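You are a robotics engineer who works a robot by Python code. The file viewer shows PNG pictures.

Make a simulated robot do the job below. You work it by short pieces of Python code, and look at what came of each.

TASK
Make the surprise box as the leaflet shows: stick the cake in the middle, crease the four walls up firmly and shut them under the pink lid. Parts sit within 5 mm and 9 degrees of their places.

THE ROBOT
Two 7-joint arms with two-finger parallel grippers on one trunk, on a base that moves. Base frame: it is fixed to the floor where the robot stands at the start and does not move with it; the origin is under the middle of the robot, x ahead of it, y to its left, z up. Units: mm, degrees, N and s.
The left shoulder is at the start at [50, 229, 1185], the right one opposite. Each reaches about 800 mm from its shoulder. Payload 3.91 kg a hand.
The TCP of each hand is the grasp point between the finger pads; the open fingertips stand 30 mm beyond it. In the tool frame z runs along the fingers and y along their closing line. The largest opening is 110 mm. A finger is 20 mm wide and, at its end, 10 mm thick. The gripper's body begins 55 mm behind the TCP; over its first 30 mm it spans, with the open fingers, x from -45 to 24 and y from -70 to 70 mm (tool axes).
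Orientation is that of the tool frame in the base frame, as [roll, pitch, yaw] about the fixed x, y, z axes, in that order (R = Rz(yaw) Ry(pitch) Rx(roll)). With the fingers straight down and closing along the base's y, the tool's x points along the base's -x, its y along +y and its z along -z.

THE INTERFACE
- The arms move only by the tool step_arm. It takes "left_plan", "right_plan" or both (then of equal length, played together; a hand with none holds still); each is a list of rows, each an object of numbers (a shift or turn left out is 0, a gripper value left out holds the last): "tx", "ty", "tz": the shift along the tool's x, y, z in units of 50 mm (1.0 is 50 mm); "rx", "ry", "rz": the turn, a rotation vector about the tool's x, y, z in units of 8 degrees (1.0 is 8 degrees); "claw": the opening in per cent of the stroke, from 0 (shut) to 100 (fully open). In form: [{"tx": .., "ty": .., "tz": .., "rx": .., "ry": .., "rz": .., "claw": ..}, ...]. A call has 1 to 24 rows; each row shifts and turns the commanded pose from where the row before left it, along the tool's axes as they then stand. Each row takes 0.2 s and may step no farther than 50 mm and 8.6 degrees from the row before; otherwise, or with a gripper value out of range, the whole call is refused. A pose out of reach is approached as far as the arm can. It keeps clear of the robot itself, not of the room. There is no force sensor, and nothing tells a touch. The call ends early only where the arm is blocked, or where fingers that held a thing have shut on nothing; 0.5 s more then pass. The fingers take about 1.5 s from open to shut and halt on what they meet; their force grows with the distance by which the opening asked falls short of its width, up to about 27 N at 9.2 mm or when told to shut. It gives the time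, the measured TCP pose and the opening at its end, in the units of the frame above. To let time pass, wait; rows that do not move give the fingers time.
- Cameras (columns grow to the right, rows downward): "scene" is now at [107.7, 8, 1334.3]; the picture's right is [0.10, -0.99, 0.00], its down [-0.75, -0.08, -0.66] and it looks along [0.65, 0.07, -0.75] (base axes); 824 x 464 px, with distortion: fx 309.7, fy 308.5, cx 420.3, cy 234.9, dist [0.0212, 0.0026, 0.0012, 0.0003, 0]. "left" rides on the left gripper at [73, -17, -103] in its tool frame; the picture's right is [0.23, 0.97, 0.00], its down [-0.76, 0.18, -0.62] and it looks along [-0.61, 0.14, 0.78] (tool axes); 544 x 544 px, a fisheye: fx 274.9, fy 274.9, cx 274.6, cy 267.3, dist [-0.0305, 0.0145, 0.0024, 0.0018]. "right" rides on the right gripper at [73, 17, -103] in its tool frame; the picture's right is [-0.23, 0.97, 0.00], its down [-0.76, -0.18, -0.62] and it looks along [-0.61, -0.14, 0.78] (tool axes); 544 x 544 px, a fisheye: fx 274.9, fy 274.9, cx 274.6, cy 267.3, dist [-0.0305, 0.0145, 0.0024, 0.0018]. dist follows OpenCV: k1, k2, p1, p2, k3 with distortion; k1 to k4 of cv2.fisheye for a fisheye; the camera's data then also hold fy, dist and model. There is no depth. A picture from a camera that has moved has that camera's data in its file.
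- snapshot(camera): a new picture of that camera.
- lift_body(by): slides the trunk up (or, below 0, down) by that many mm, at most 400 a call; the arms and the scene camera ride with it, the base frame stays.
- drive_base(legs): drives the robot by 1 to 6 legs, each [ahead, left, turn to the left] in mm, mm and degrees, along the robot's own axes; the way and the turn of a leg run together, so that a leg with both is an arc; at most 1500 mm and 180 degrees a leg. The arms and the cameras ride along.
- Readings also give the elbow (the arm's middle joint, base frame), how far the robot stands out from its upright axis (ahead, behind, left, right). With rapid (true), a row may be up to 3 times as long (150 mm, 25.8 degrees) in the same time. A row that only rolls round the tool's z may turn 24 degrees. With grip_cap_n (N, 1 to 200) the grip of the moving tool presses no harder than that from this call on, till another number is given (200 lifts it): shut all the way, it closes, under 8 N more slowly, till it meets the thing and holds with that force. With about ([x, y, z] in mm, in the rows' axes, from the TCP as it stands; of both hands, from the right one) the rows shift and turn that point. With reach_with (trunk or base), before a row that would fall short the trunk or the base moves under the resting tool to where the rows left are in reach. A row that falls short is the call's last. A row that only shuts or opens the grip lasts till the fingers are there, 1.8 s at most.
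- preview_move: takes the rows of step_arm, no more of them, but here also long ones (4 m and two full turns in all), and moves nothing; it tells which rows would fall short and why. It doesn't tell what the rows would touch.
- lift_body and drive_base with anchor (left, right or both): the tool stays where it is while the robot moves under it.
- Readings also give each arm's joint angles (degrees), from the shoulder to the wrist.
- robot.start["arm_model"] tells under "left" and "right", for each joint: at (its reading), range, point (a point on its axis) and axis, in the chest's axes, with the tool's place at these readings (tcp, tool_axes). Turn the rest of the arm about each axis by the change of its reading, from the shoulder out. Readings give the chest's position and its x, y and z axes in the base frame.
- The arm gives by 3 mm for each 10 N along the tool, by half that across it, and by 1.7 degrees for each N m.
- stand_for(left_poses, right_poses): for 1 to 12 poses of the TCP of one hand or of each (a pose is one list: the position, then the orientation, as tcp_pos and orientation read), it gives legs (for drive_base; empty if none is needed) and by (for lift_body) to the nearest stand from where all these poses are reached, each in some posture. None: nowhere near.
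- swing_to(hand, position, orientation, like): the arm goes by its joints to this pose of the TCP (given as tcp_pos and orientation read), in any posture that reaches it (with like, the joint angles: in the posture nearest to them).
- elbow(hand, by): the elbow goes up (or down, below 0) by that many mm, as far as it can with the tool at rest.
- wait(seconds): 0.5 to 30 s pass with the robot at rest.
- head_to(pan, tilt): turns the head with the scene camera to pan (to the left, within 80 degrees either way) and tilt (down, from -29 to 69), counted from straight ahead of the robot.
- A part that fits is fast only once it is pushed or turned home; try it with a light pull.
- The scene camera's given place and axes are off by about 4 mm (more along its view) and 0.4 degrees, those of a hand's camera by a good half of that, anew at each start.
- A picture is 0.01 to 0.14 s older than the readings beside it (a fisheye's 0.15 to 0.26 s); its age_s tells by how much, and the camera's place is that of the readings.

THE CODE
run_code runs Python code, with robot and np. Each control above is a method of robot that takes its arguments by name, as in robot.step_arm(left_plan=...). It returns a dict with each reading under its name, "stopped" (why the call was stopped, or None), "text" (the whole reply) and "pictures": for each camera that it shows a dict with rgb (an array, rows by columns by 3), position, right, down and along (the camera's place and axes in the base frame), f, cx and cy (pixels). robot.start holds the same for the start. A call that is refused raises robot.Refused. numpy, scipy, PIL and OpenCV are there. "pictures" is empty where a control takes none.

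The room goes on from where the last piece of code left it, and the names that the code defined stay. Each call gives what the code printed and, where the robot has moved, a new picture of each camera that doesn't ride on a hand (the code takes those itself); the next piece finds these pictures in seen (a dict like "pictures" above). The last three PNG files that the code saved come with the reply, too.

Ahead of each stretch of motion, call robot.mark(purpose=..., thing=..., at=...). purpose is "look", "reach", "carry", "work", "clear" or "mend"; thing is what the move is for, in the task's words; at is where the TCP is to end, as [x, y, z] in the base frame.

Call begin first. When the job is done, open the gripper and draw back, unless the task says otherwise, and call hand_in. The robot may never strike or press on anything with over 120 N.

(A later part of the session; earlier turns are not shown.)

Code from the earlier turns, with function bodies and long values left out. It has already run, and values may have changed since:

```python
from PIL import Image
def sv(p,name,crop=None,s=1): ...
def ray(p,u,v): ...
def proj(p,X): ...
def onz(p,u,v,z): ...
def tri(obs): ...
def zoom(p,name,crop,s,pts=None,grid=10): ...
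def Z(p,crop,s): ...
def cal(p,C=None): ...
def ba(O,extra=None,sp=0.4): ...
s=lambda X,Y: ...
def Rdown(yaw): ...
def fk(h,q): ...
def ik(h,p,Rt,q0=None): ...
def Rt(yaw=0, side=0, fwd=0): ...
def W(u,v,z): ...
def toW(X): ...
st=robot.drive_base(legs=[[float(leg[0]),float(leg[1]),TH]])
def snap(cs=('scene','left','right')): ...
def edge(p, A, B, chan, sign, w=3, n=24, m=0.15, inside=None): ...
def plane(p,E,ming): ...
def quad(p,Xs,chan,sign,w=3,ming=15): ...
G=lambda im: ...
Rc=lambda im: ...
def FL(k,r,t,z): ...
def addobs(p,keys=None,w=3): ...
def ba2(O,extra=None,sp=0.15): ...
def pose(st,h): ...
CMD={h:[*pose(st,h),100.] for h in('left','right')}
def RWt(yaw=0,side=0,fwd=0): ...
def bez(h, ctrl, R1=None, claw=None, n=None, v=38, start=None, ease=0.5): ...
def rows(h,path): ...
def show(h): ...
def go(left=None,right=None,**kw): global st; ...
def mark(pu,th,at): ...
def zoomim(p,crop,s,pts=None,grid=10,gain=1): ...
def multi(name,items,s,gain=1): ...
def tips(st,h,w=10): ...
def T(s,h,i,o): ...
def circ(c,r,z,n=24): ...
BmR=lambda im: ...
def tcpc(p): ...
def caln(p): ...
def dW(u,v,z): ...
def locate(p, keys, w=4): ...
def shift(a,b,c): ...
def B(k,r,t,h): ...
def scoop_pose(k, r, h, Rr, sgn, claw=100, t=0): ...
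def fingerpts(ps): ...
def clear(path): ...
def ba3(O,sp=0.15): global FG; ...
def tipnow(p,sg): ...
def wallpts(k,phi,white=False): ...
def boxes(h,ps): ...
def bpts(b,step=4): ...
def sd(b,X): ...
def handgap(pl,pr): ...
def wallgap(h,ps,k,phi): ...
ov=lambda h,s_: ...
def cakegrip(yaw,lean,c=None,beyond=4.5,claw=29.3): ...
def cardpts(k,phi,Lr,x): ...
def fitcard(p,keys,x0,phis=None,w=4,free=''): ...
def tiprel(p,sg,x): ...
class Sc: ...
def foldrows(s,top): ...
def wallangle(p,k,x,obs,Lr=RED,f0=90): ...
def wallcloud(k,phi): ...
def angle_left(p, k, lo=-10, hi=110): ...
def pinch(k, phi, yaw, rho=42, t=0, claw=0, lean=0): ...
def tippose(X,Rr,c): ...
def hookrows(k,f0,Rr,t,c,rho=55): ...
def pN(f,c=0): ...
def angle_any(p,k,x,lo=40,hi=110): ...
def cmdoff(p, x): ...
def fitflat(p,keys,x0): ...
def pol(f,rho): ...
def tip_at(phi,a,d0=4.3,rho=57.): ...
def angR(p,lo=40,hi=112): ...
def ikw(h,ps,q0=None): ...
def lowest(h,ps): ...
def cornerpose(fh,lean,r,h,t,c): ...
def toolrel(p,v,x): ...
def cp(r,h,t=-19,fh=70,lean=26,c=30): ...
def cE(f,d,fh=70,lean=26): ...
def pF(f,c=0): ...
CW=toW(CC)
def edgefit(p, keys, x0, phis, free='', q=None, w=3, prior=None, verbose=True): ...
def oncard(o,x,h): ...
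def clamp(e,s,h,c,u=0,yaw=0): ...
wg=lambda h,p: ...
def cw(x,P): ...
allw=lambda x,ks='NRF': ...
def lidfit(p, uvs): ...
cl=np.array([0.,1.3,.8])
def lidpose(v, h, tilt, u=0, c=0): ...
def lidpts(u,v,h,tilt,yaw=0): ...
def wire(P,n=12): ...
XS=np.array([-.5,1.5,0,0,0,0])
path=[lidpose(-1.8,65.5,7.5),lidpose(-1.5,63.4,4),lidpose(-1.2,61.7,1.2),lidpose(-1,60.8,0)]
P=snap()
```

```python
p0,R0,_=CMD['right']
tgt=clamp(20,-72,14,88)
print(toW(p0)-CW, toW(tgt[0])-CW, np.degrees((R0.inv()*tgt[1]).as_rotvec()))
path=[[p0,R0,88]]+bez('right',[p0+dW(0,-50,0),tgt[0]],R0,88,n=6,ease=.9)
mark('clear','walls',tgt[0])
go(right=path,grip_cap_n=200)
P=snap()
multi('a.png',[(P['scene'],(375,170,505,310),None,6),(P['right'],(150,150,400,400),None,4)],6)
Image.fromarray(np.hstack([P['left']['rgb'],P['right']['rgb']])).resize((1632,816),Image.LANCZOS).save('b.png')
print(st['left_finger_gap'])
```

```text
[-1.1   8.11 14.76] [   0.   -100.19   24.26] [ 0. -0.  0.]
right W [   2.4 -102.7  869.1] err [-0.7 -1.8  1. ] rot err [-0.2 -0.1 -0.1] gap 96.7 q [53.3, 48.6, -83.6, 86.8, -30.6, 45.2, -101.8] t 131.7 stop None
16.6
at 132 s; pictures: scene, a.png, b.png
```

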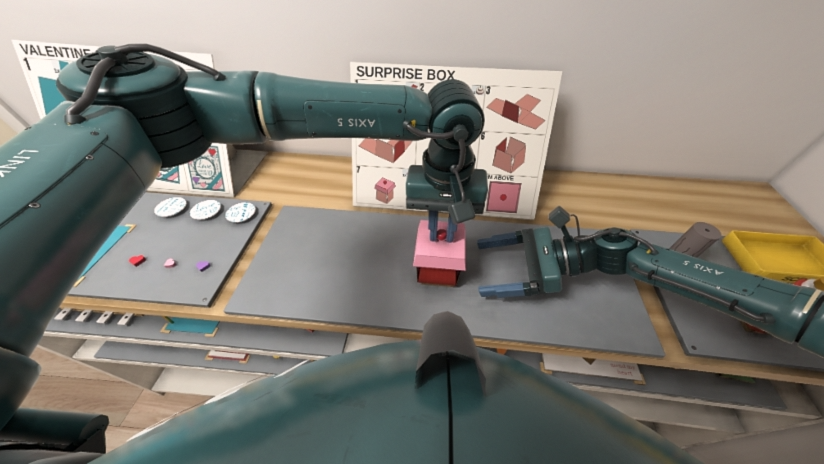

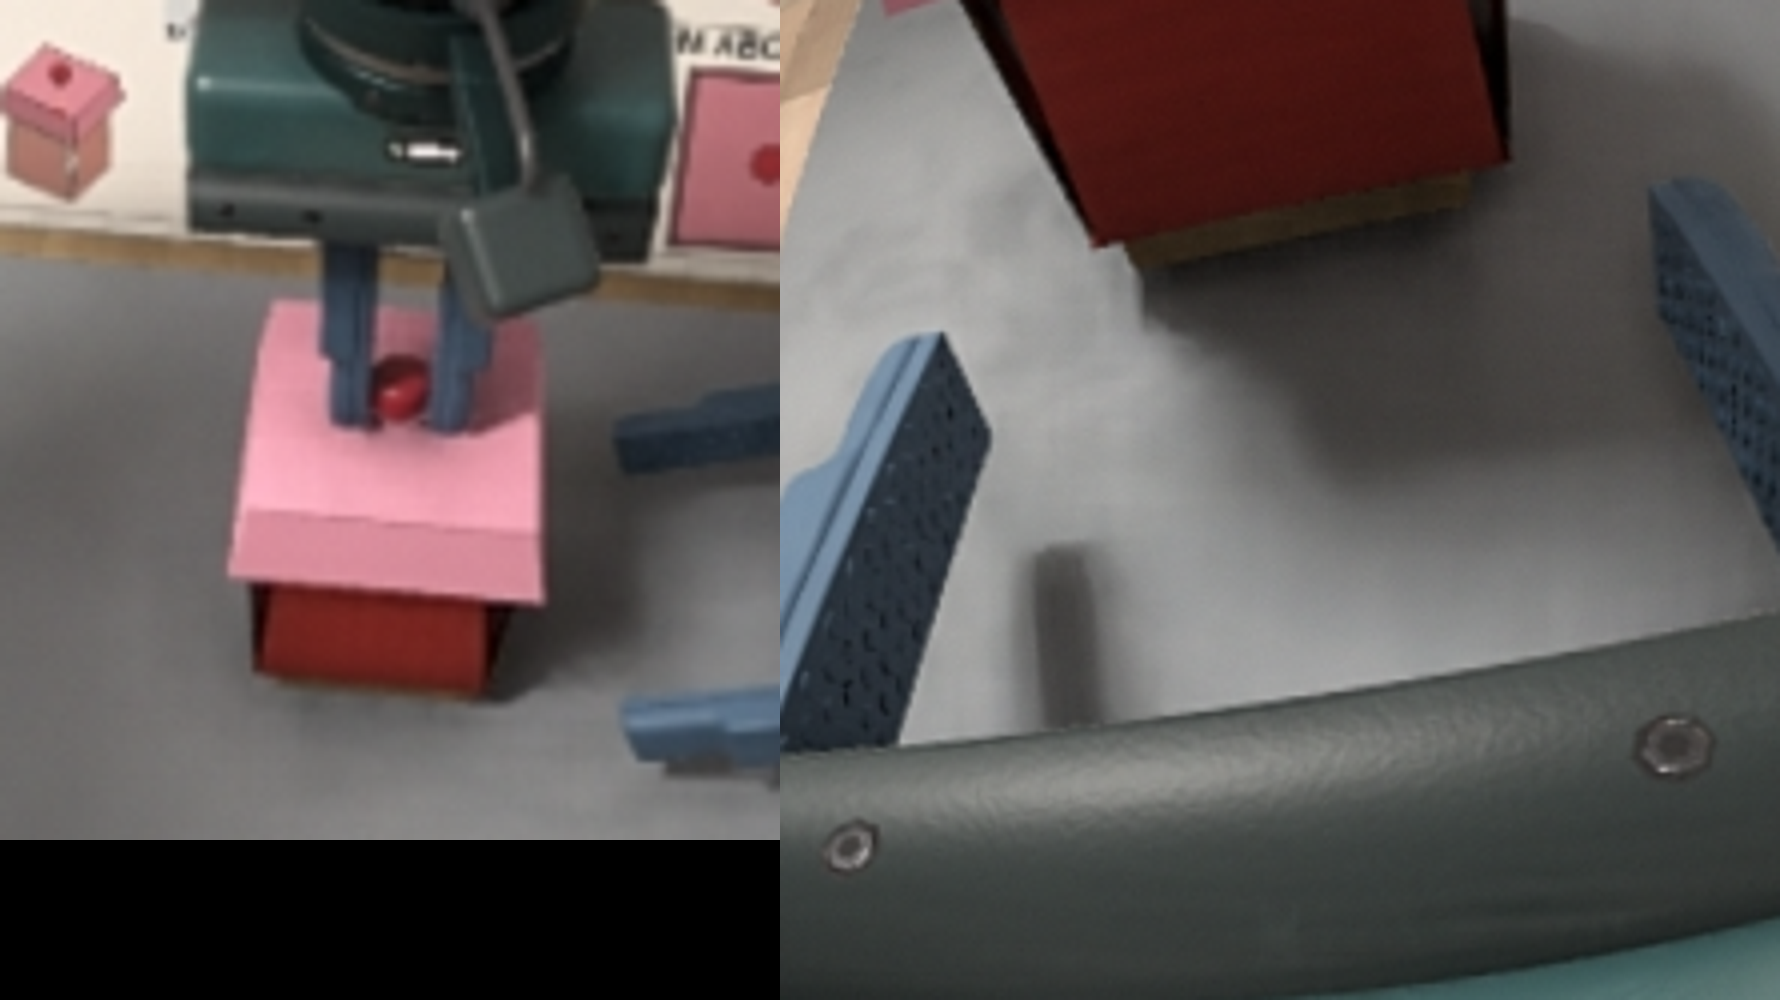

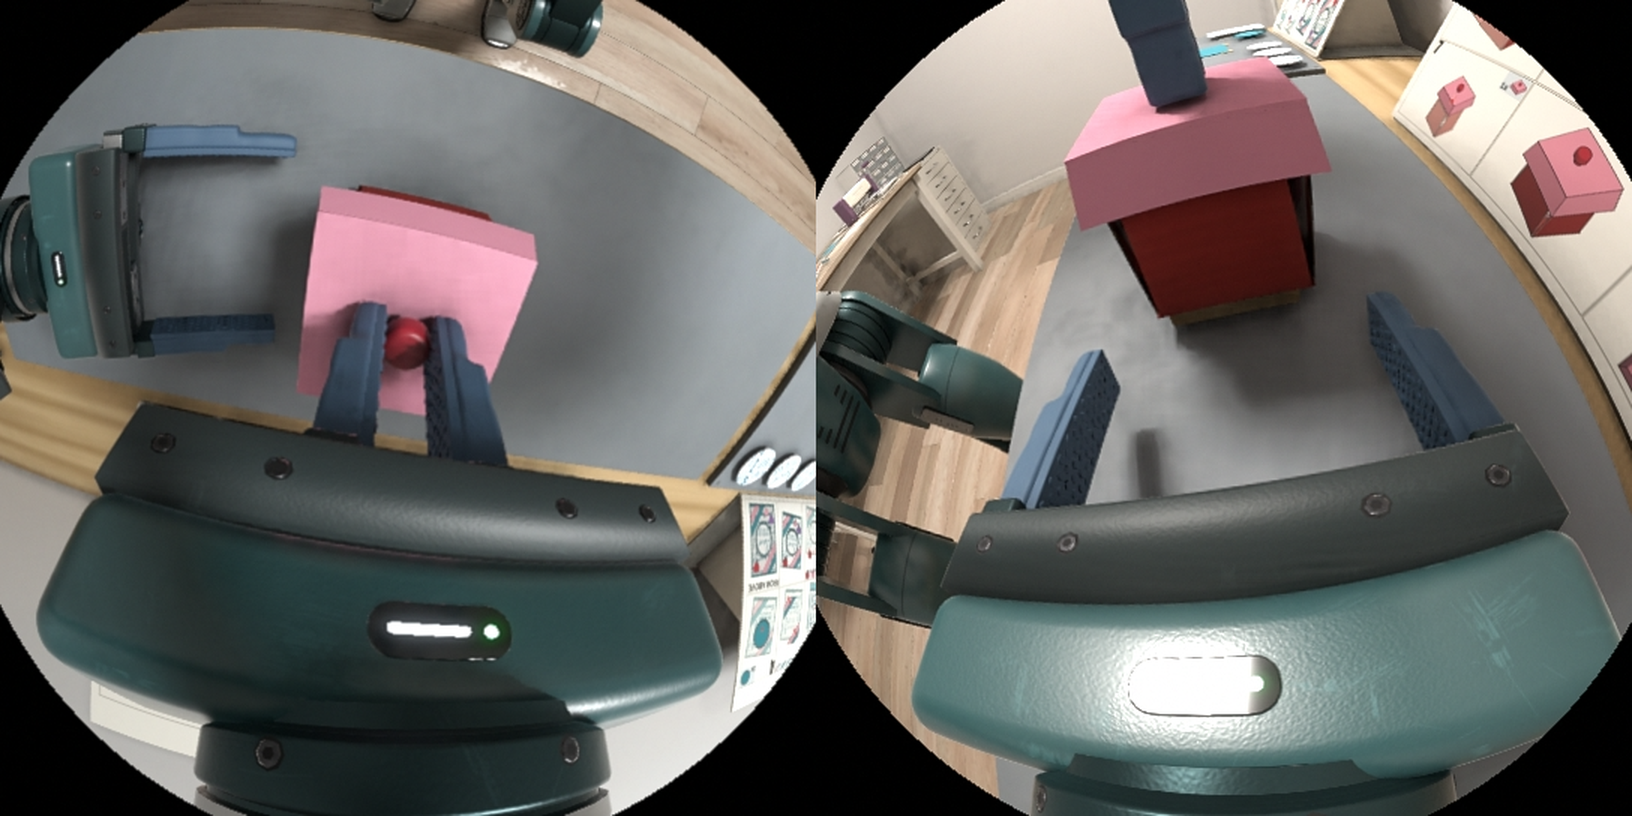

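```python
from scipy.optimize import least_squares
PA=P
def fitpose(pic,Pm,px,free,x0):
    x0=np.array(x0,float)
    def f(z):
        x=x0.copy();x[free]=z;return (proj(cal(pic),cw(x,Pm))-np.array(px)).ravel()
    r=least_squares(f,x0[free]);x=x0.copy();x[free]=r.x;return x,np.round(r.fun,1)
LP=lidpts(0,0,0,0)
# right camera
lidpx=[(300.8,37.5),(326.2,65.5),(164.8,107.5),(190.8,64.2),(342.2,113.5),(175.5,152.8)]
xl,res=fitpose(P['right'],LP[[0,1,2,3,5,6]],lidpx,[0,1,2,3,4,5],[0,0,60,0,0,0]);print('lid R6',xl,res)
xl,res=fitpose(P['right'],LP[[0,1,2,3,5,6]],lidpx,[0,1,2,5],[0,0,60,0,0,0]);print('lid R4',xl,res)
foot=np.array([[-35,-37.8,-.7],[35,-37.8,-.7]])
xc,res=fitpose(P['right'],foot,[(227.75,211.25),(331.5,189.75)],[0,1,5],[0,0,0,0,0,0]);print('card R',xc,res)
xc2,res=fitpose(P['right'],foot,[(227.75,211.25),(331.5,189.75)],[0,1,2,5],[0,0,0,0,0,0]);print('card R',xc2,res)
def boxpts(top=37.8,n=8):
    o=[]
    for d in([1,0],[0,1],[-1,0],[0,-1]):
        d=np.array(d);e=np.array([-d[1],d[0]])
        Q=np.array([[*(d*37.8-e*35),-.7],[*(d*37.8+e*35),-.7],[*(d*top+e*28.6),66.2],[*(d*top-e*28.6),66.2]])
        for i in range(4): o+=list(Q[i]+np.linspace(0,1,n)[:,None]*(Q[(i+1)%4]-Q[i]))
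    return np.array(o)
multi('a.png',[(P['right'],(150,20,360,230),np.r_[cw(xl,wire(LP)),cw(xc,boxpts(41.5))],5),(P['scene'],(405,205,475,300),np.r_[cw(XS,boxpts(41.5)),cw(XS,wire(lidpts(0,-1,60.8,0)))],11)],5,1.5)
multi('b.png',[(P['left'],(190,105,370,200),None,5),(P['left'],(190,105,370,200),cw([0,1.3,.8,0,0,0],boxpts(41.5)[64:72]),5)],5,1.3)
```

```text
lid R6 [-0.66 -0.99 62.84  0.73  0.57 -0.14] [-0.6 -0.4  0.2  0.7 -0.2  0.4  0.7  0.4  0.4 -0.4 -0.4 -0.7]
lid R4 [-0.42 -1.49 62.62  0.    0.   -0.47] [-0.1  0.  -0.2 -0.2 -0.5  0.7  1.5  1.6  0.6 -1.1 -0.5 -0.3]
card R [-1.49  2.86  0.    0.    0.    0.24] [ 1.9  0.1 -1.6  0.5]
card R [-0.89 -1.53  4.58  0.    0.    0.  ] [-0. -0. -0. -0.]
at 132 s; pictures: a.png, b.png
```

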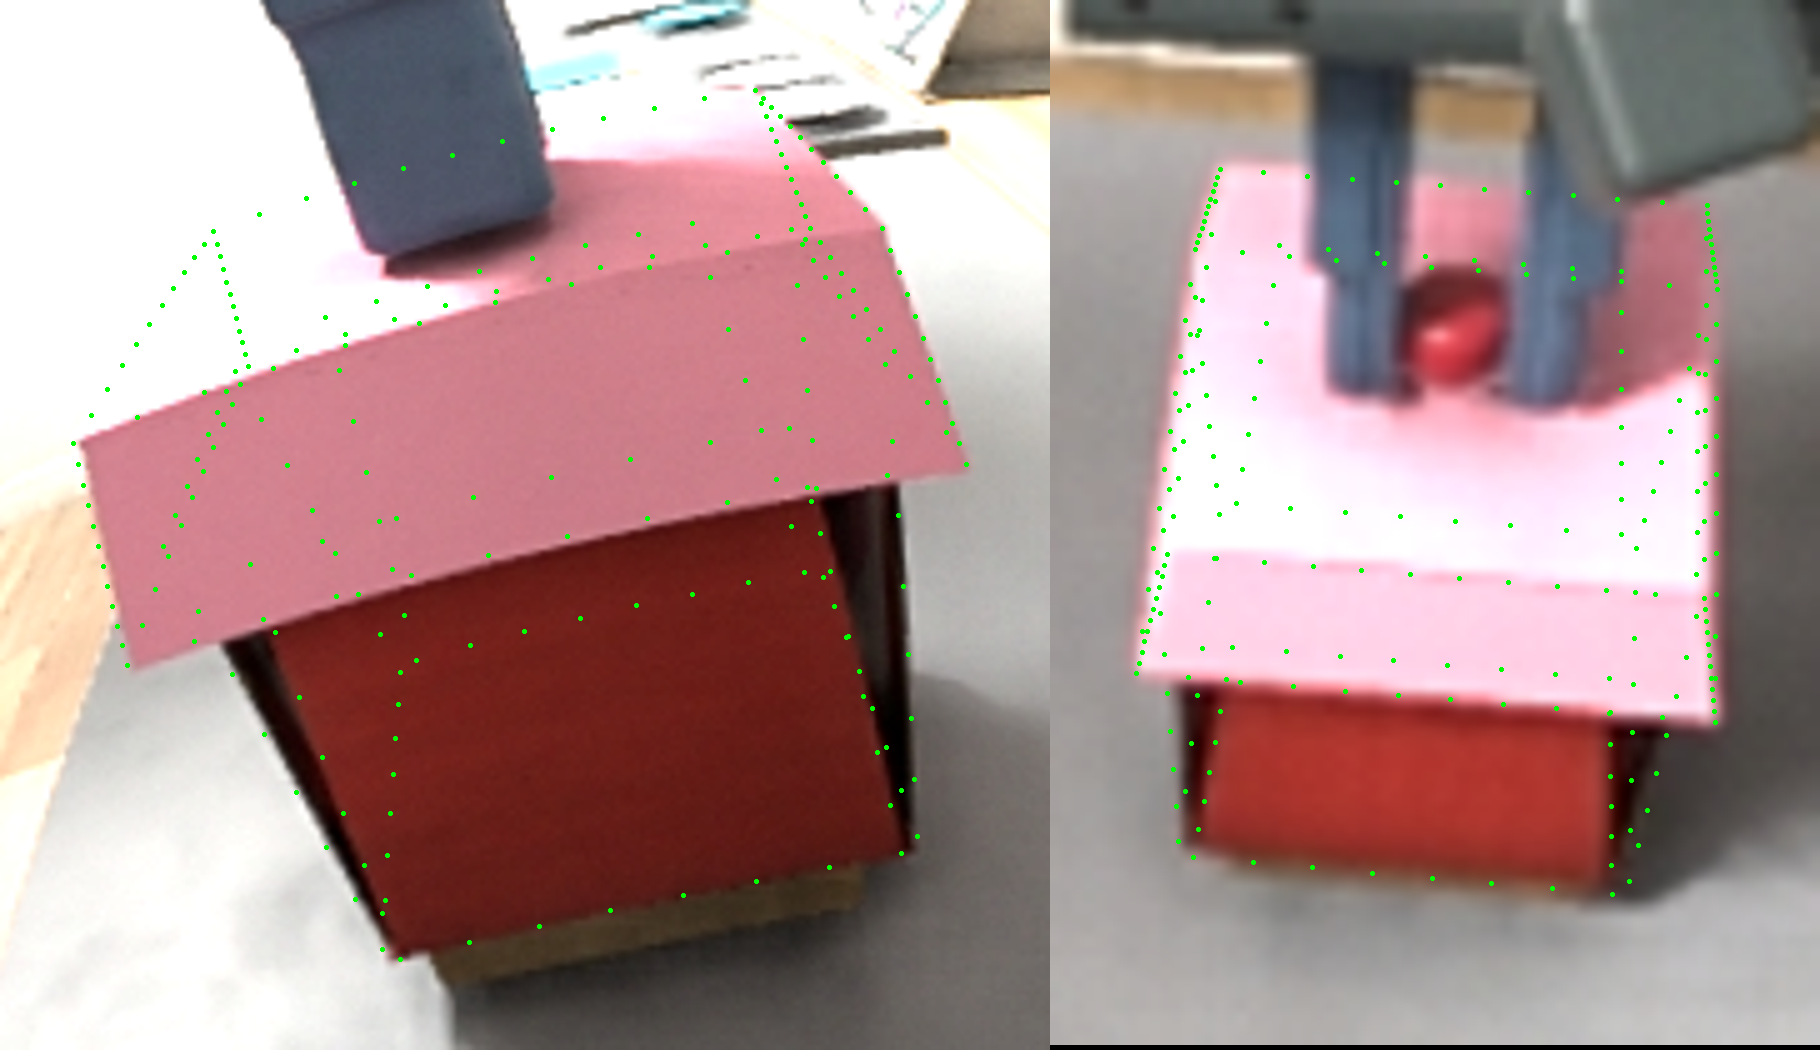

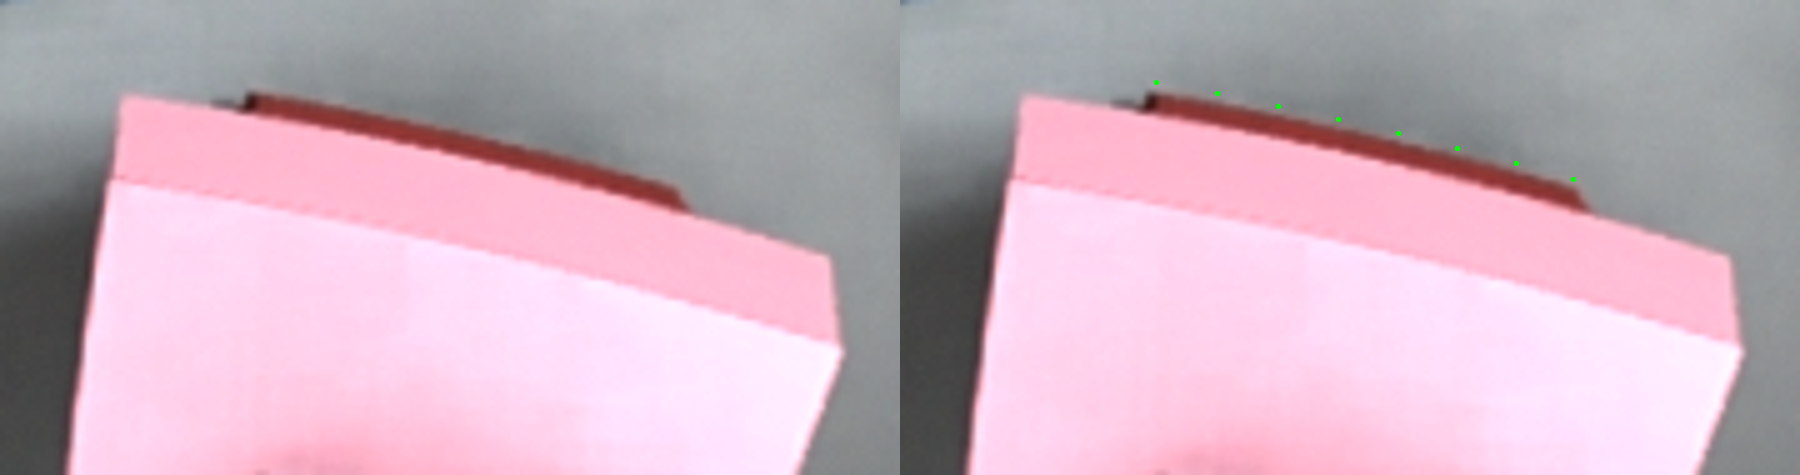

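```python
path=[lidpose(-.4,57,0),lidpose(.1,51.5,0),lidpose(.2,46.5,0),lidpose(.2,43.5,0),lidpose(.2,41.7,0),lidpose(.2,40.5,0)]
mark('work','pink lid',path[-1][0])
go(left=path)
P=snap();PB=P
x2=xl+np.array([0,1.2,40.5-60.8,0,0,0])
multi('a.png',[(P['right'],(150,20,360,230),cw(x2,wire(LP)),5),(P['scene'],(405,205,475,300),np.r_[cw(XS,boxpts()[64:96]),cw(XS,wire(lidpts(0,.2,40.5,0)))],11)],5,1.1)
multi('b.png',[(PA['left'],(180,105,380,305),None,4),(P['left'],(180,105,380,305),None,4)],5,1)
```

```text
left W [  1.    2.3 946.1] err [-2.1  1.5  3.5] rot err [-0.2 -0.   0.3] gap 16.6 q [88.7, 14.3, -97.4, 90.5, -91.3, 82.2, -103.5] t 133.1 stop None
at 133 s; pictures: scene, a.png, b.png
```

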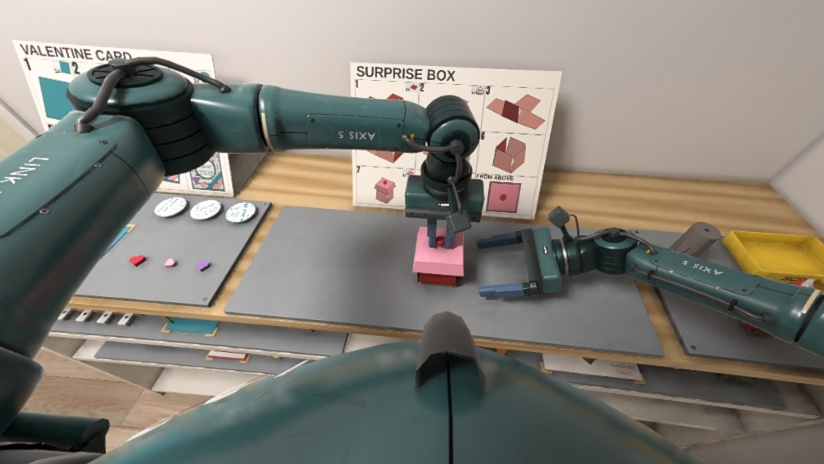

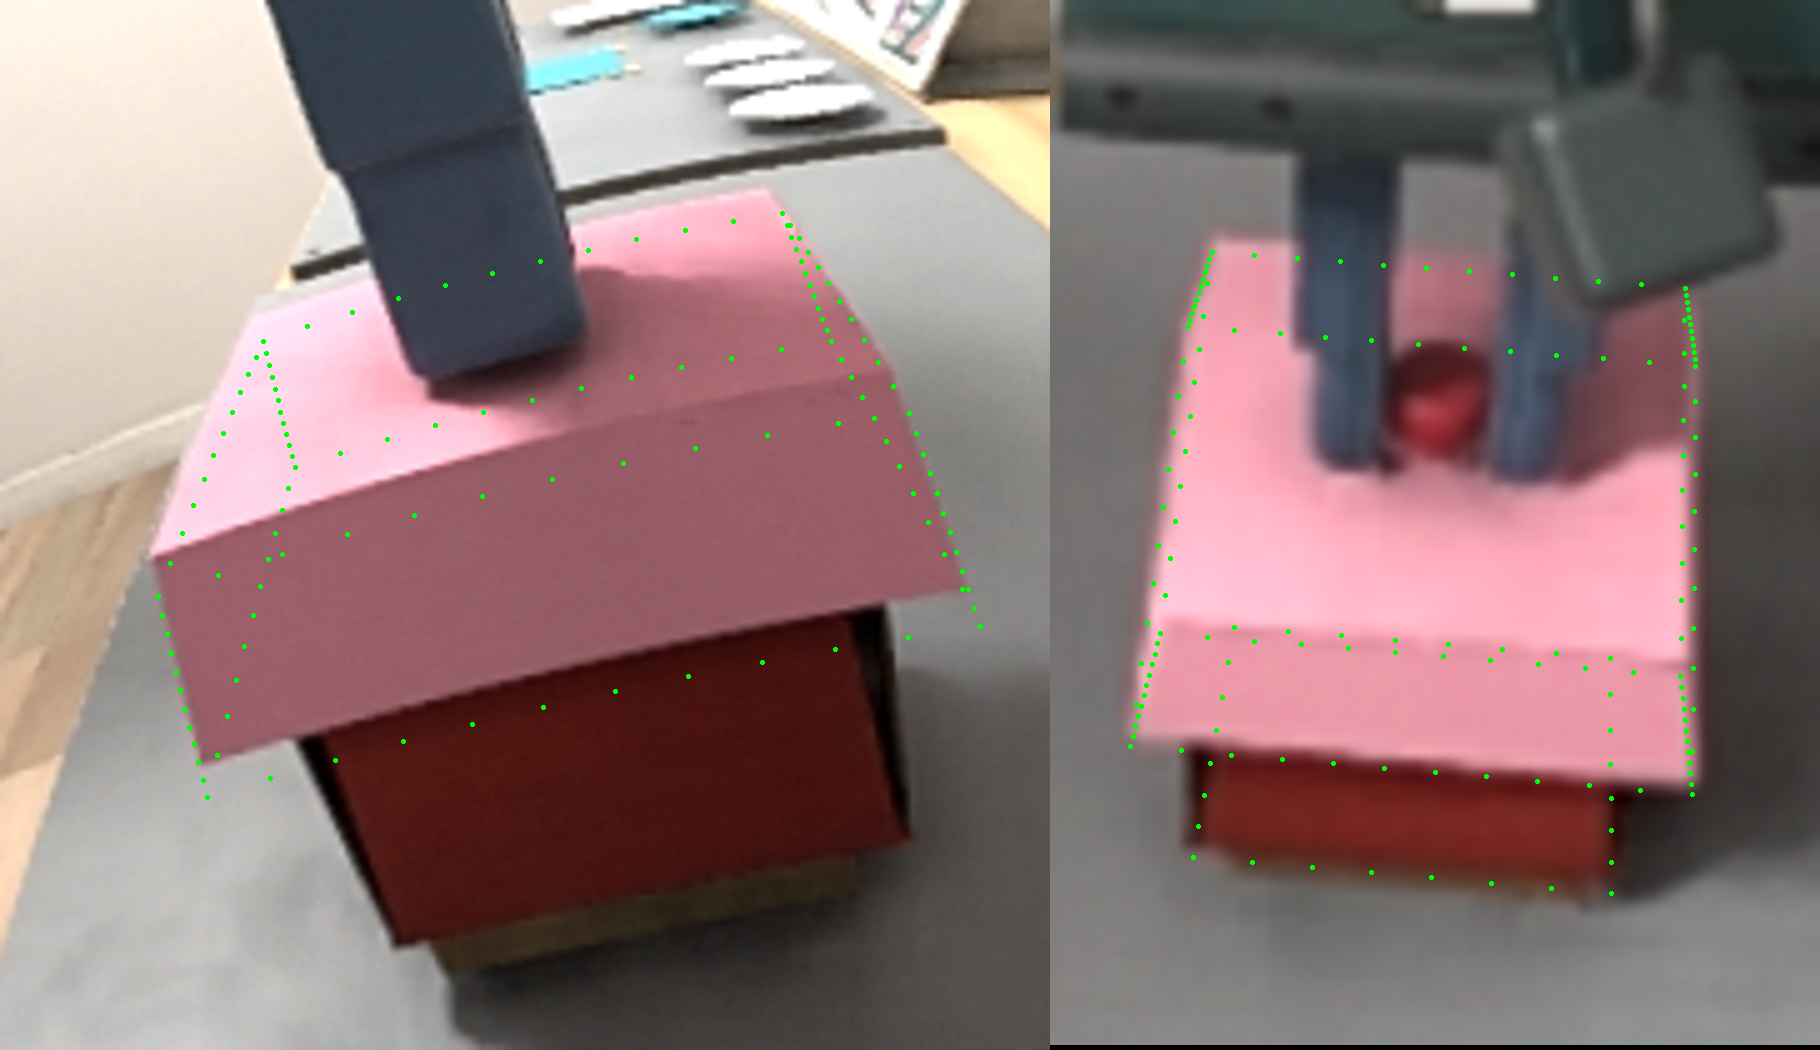

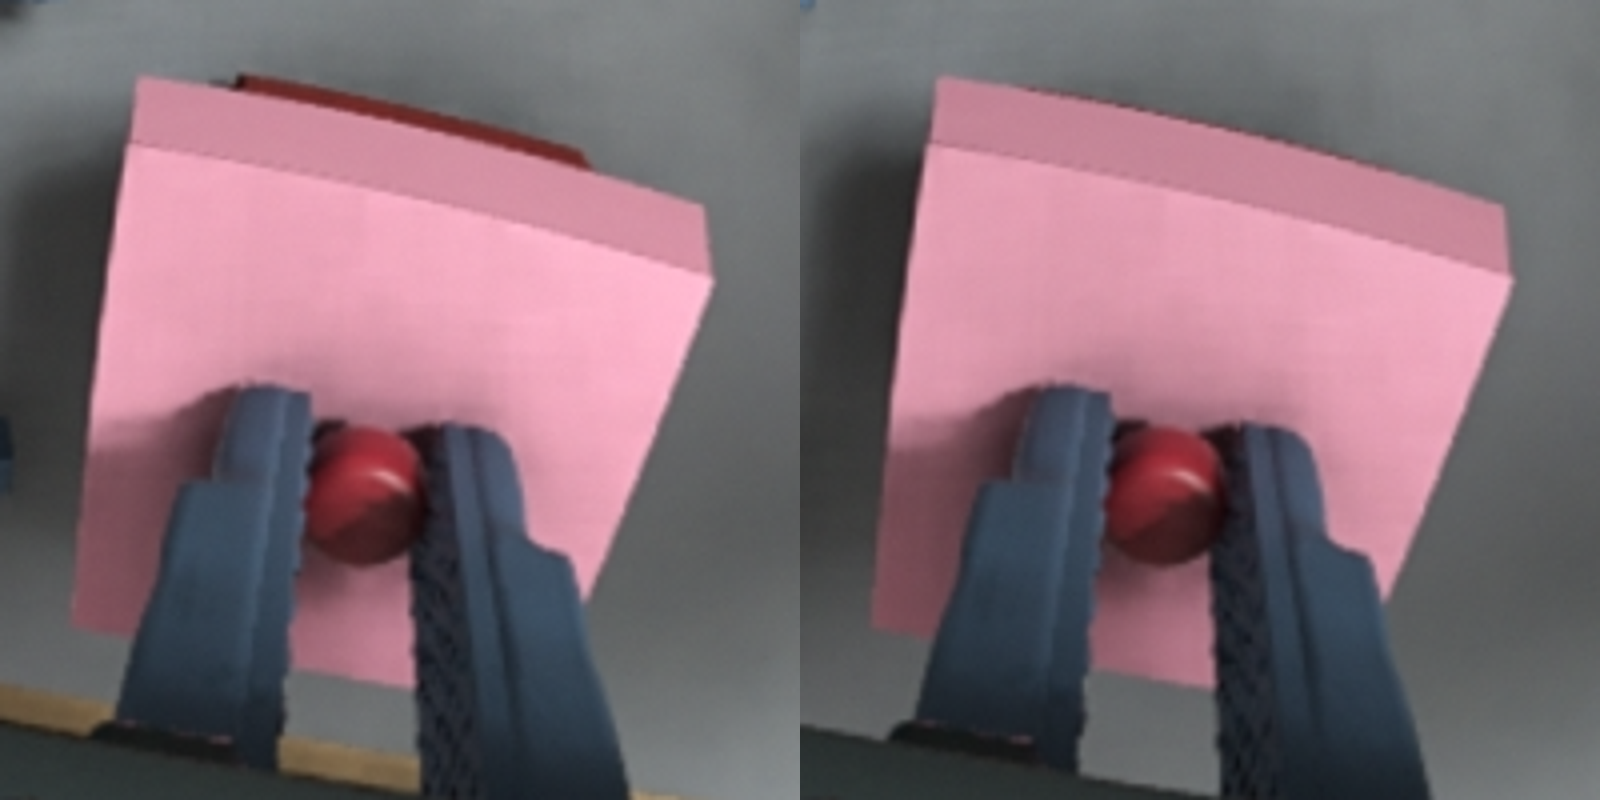

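```python
P=snap();PC=P
z=lambda a:[(150+x/5-.5,20+y/5-.5) for x,y in a]
lidpx=z([(769,189),(893,370),(151,556),(254,318),(970,589),(202,766)])
xl2,res=fitpose(PB['right'],LP[[0,1,2,3,5,6]],lidpx,[0,1,2,3,4,5],[0,0,44,0,0,0]);print('lid R6',xl2,res)
fp=z([(394,946),(910,836)])
xc2,res=fitpose(PB['right'],foot,fp,[0,1,2,5],[0,0,0,0,0,0]);print('card R',xc2,res)
xc3,res=fitpose(PB['right'],foot,fp,[0,2,5],[0,xl2[1],0,0,0,0]);print('card R (v as lid)',xc3,res)
for Q in(PA,PB,PC):print(Q['right']['position'],Q['right'].get('age_s'),Q['scene']['position'])
multi('a.png',[(Q['right'],(200,130,360,250),None,4) for Q in(PA,PB,PC)][:3],4,1.6)
multi('b.png',[(Q['scene'],(405,250,475,300),None,9) for Q in(PA,PB,PC)],4,1.4)
multi('c.png',[(P['right'],(380,10,544,180),None,6),(P['scene'],(345,55,570,225),None,4)],4,1)
```

```text
lid R6 [-0.82  3.09 45.57  0.09 -0.08 -0.05] [ 0.1 -0.1  0.6  0.5 -0.1  0.8  0.1  0.3 -0.2 -0.8 -0.5 -0.8]
card R [-0.87  1.18  5.48  0.    0.    0.52] [ 0.  0. -0.  0.]
card R (v as lid) [-1.1   3.09  3.78  0.    0.    0.59] [ 0.7 -0.2 -0.7 -0. ]
[ 656.5 -106.8  973.1] 0.19 [ 262.7  -53.2 1333.8]
[ 656.  -105.9  973.7] 0.218 [ 262.2  -53.4 1334. ]
[ 656.  -105.9  973.7] 0.218 [ 262.2  -53.4 1334. ]
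at 133 s; pictures: a.png, b.png, c.png
```

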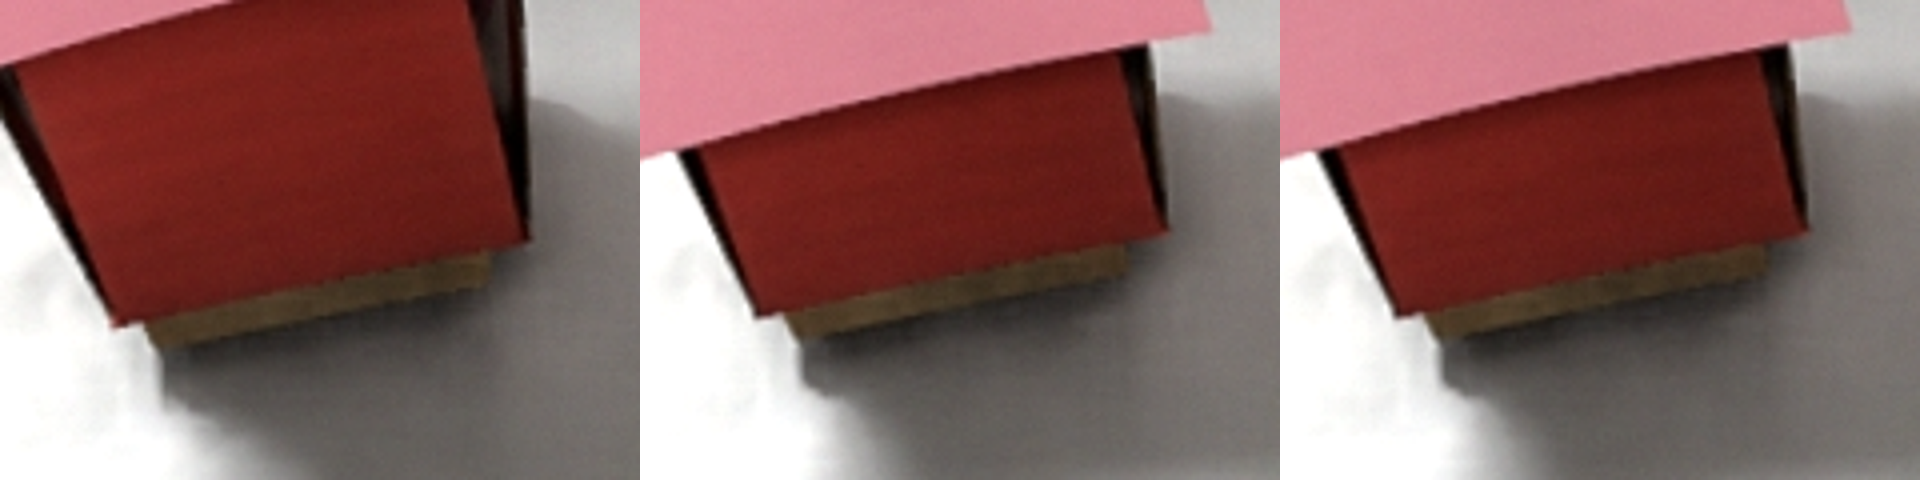

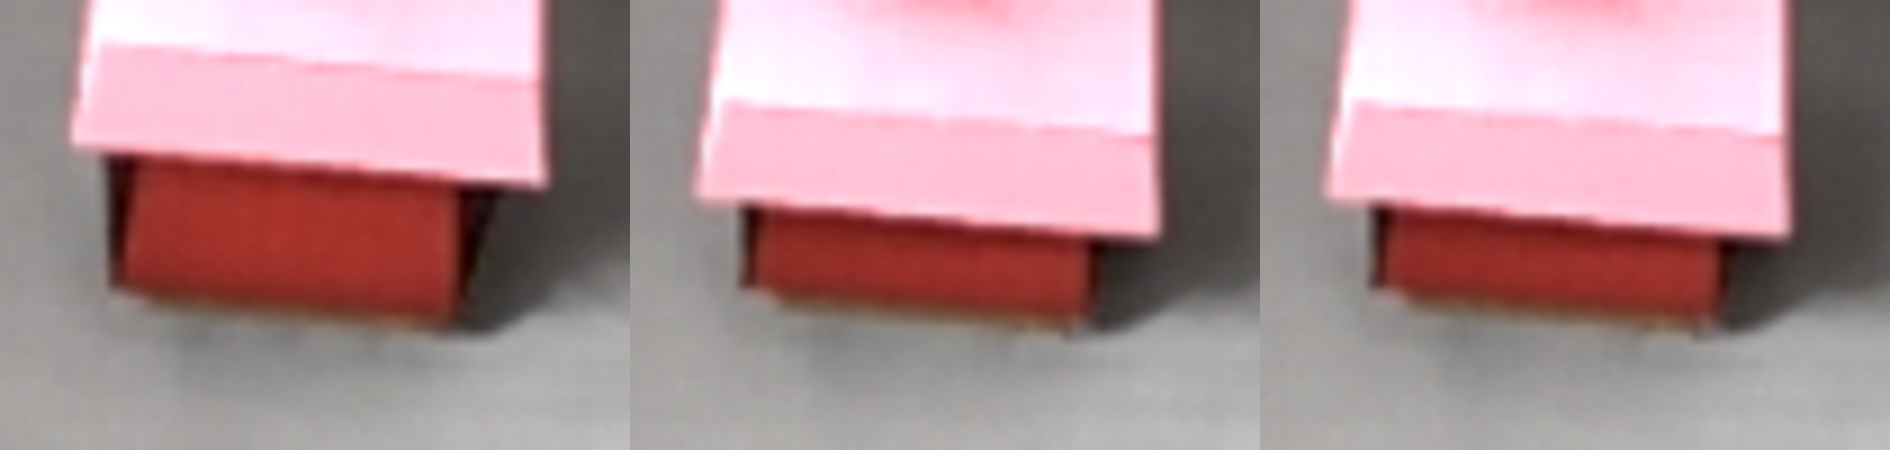

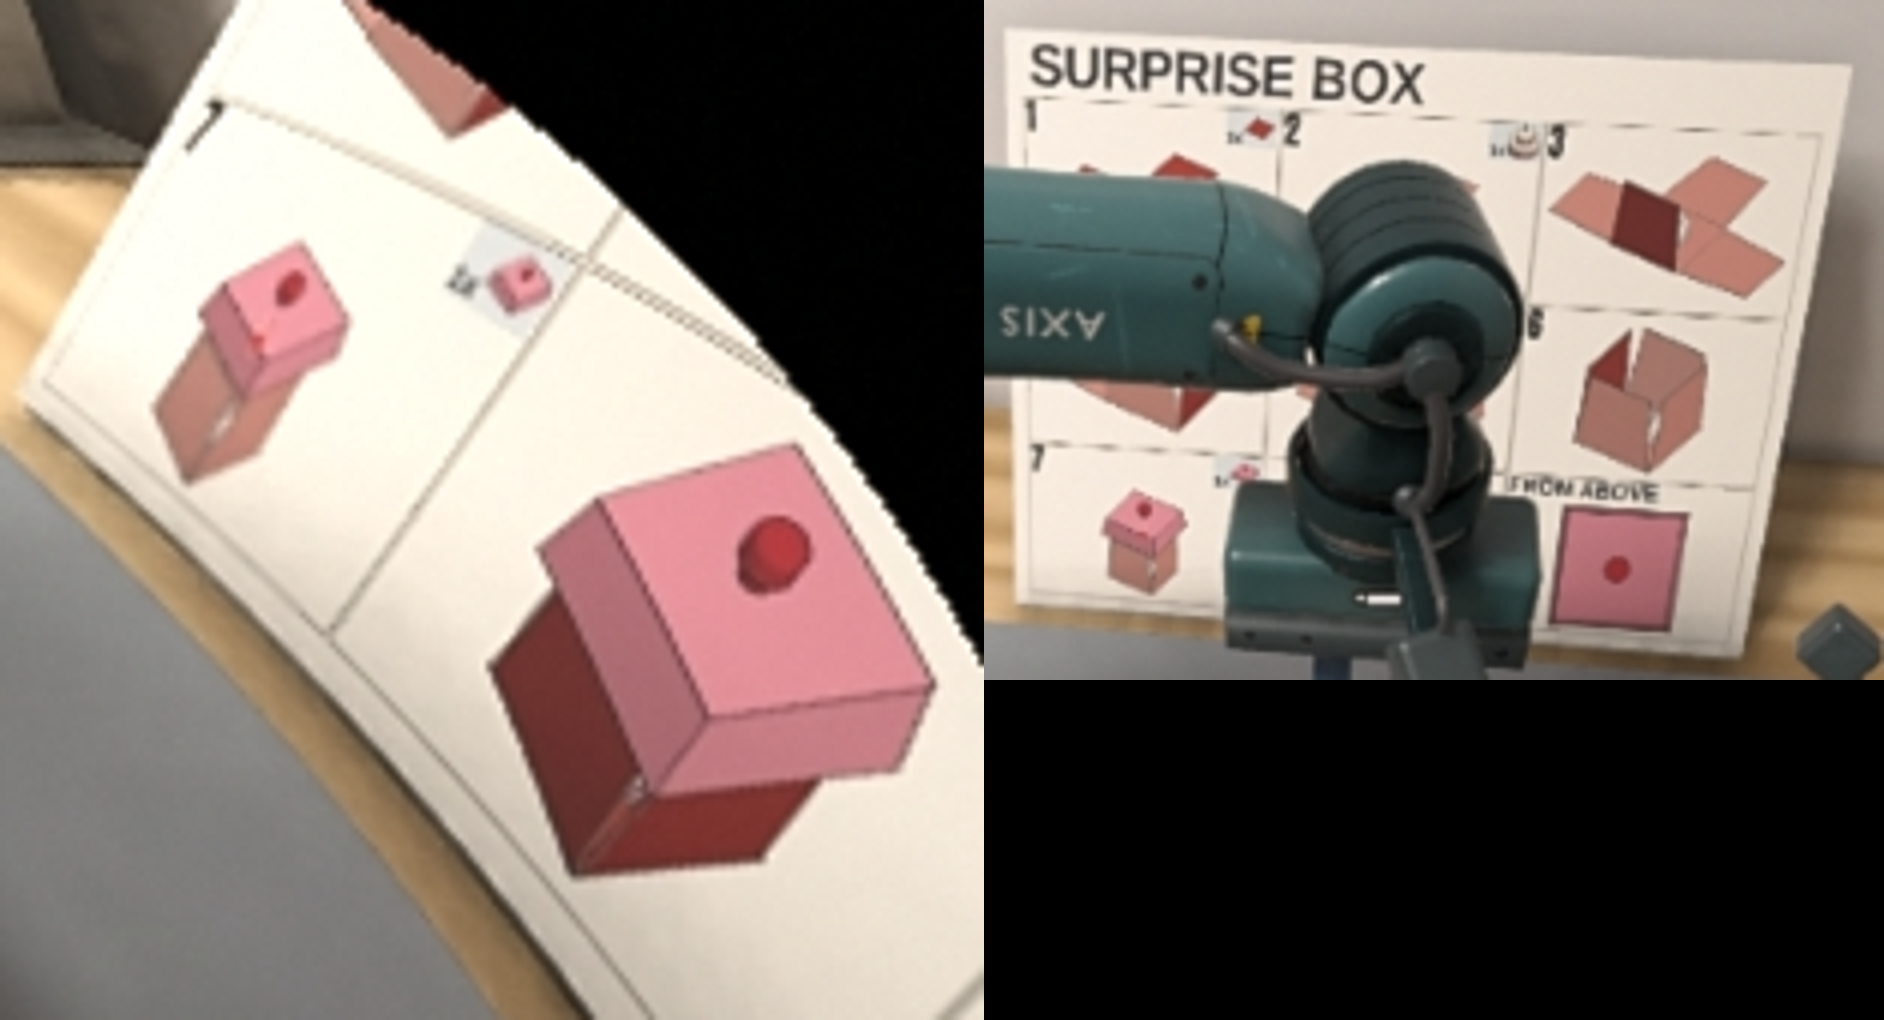

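```python
a=lidpose(.2,43.3,0);b=[a[0],a[1],36]
end=a[0]+dW(-25,45,85)
path=[a,b]+bez('left',[a[0]+dW(0,0,55),end],None,36,n=5,start=b,ease=.9)
print(robot.preview_move(left_plan=rows('left',path))['text'][:300])
mark('clear','pink lid',end)
go(left=path)
P=snap();PD=P
multi('a.png',[(P['right'],(150,20,360,230),cw(xl2,wire(LP)),5),(P['scene'],(405,205,475,300),np.r_[cw(XS,boxpts()[64:72]),cw(XS,wire(lidpts(0,0,43.2,0)))],11)],5,1)
multi('b.png',[(PC['right'],(150,20,360,230),None,4),(P['right'],(150,20,360,230),None,4)],5,1)
Image.fromarray(np.hstack([P['left']['rgb'],P['right']['rgb']])).resize((1632,816),Image.LANCZOS).save('c.png')
```

```text
every row is in reach
left W [ -23.1   47.1 1030.3] err [-1.3  1.3 -0.1] rot err [-0.2 -0.1  0.3] gap 39.8 q [97.8, 24.0, -92.6, 102.6, -83.1, 88.9, -101.4] t 135.1 stop None
at 135 s; pictures: scene, a.png, b.png, c.png
```

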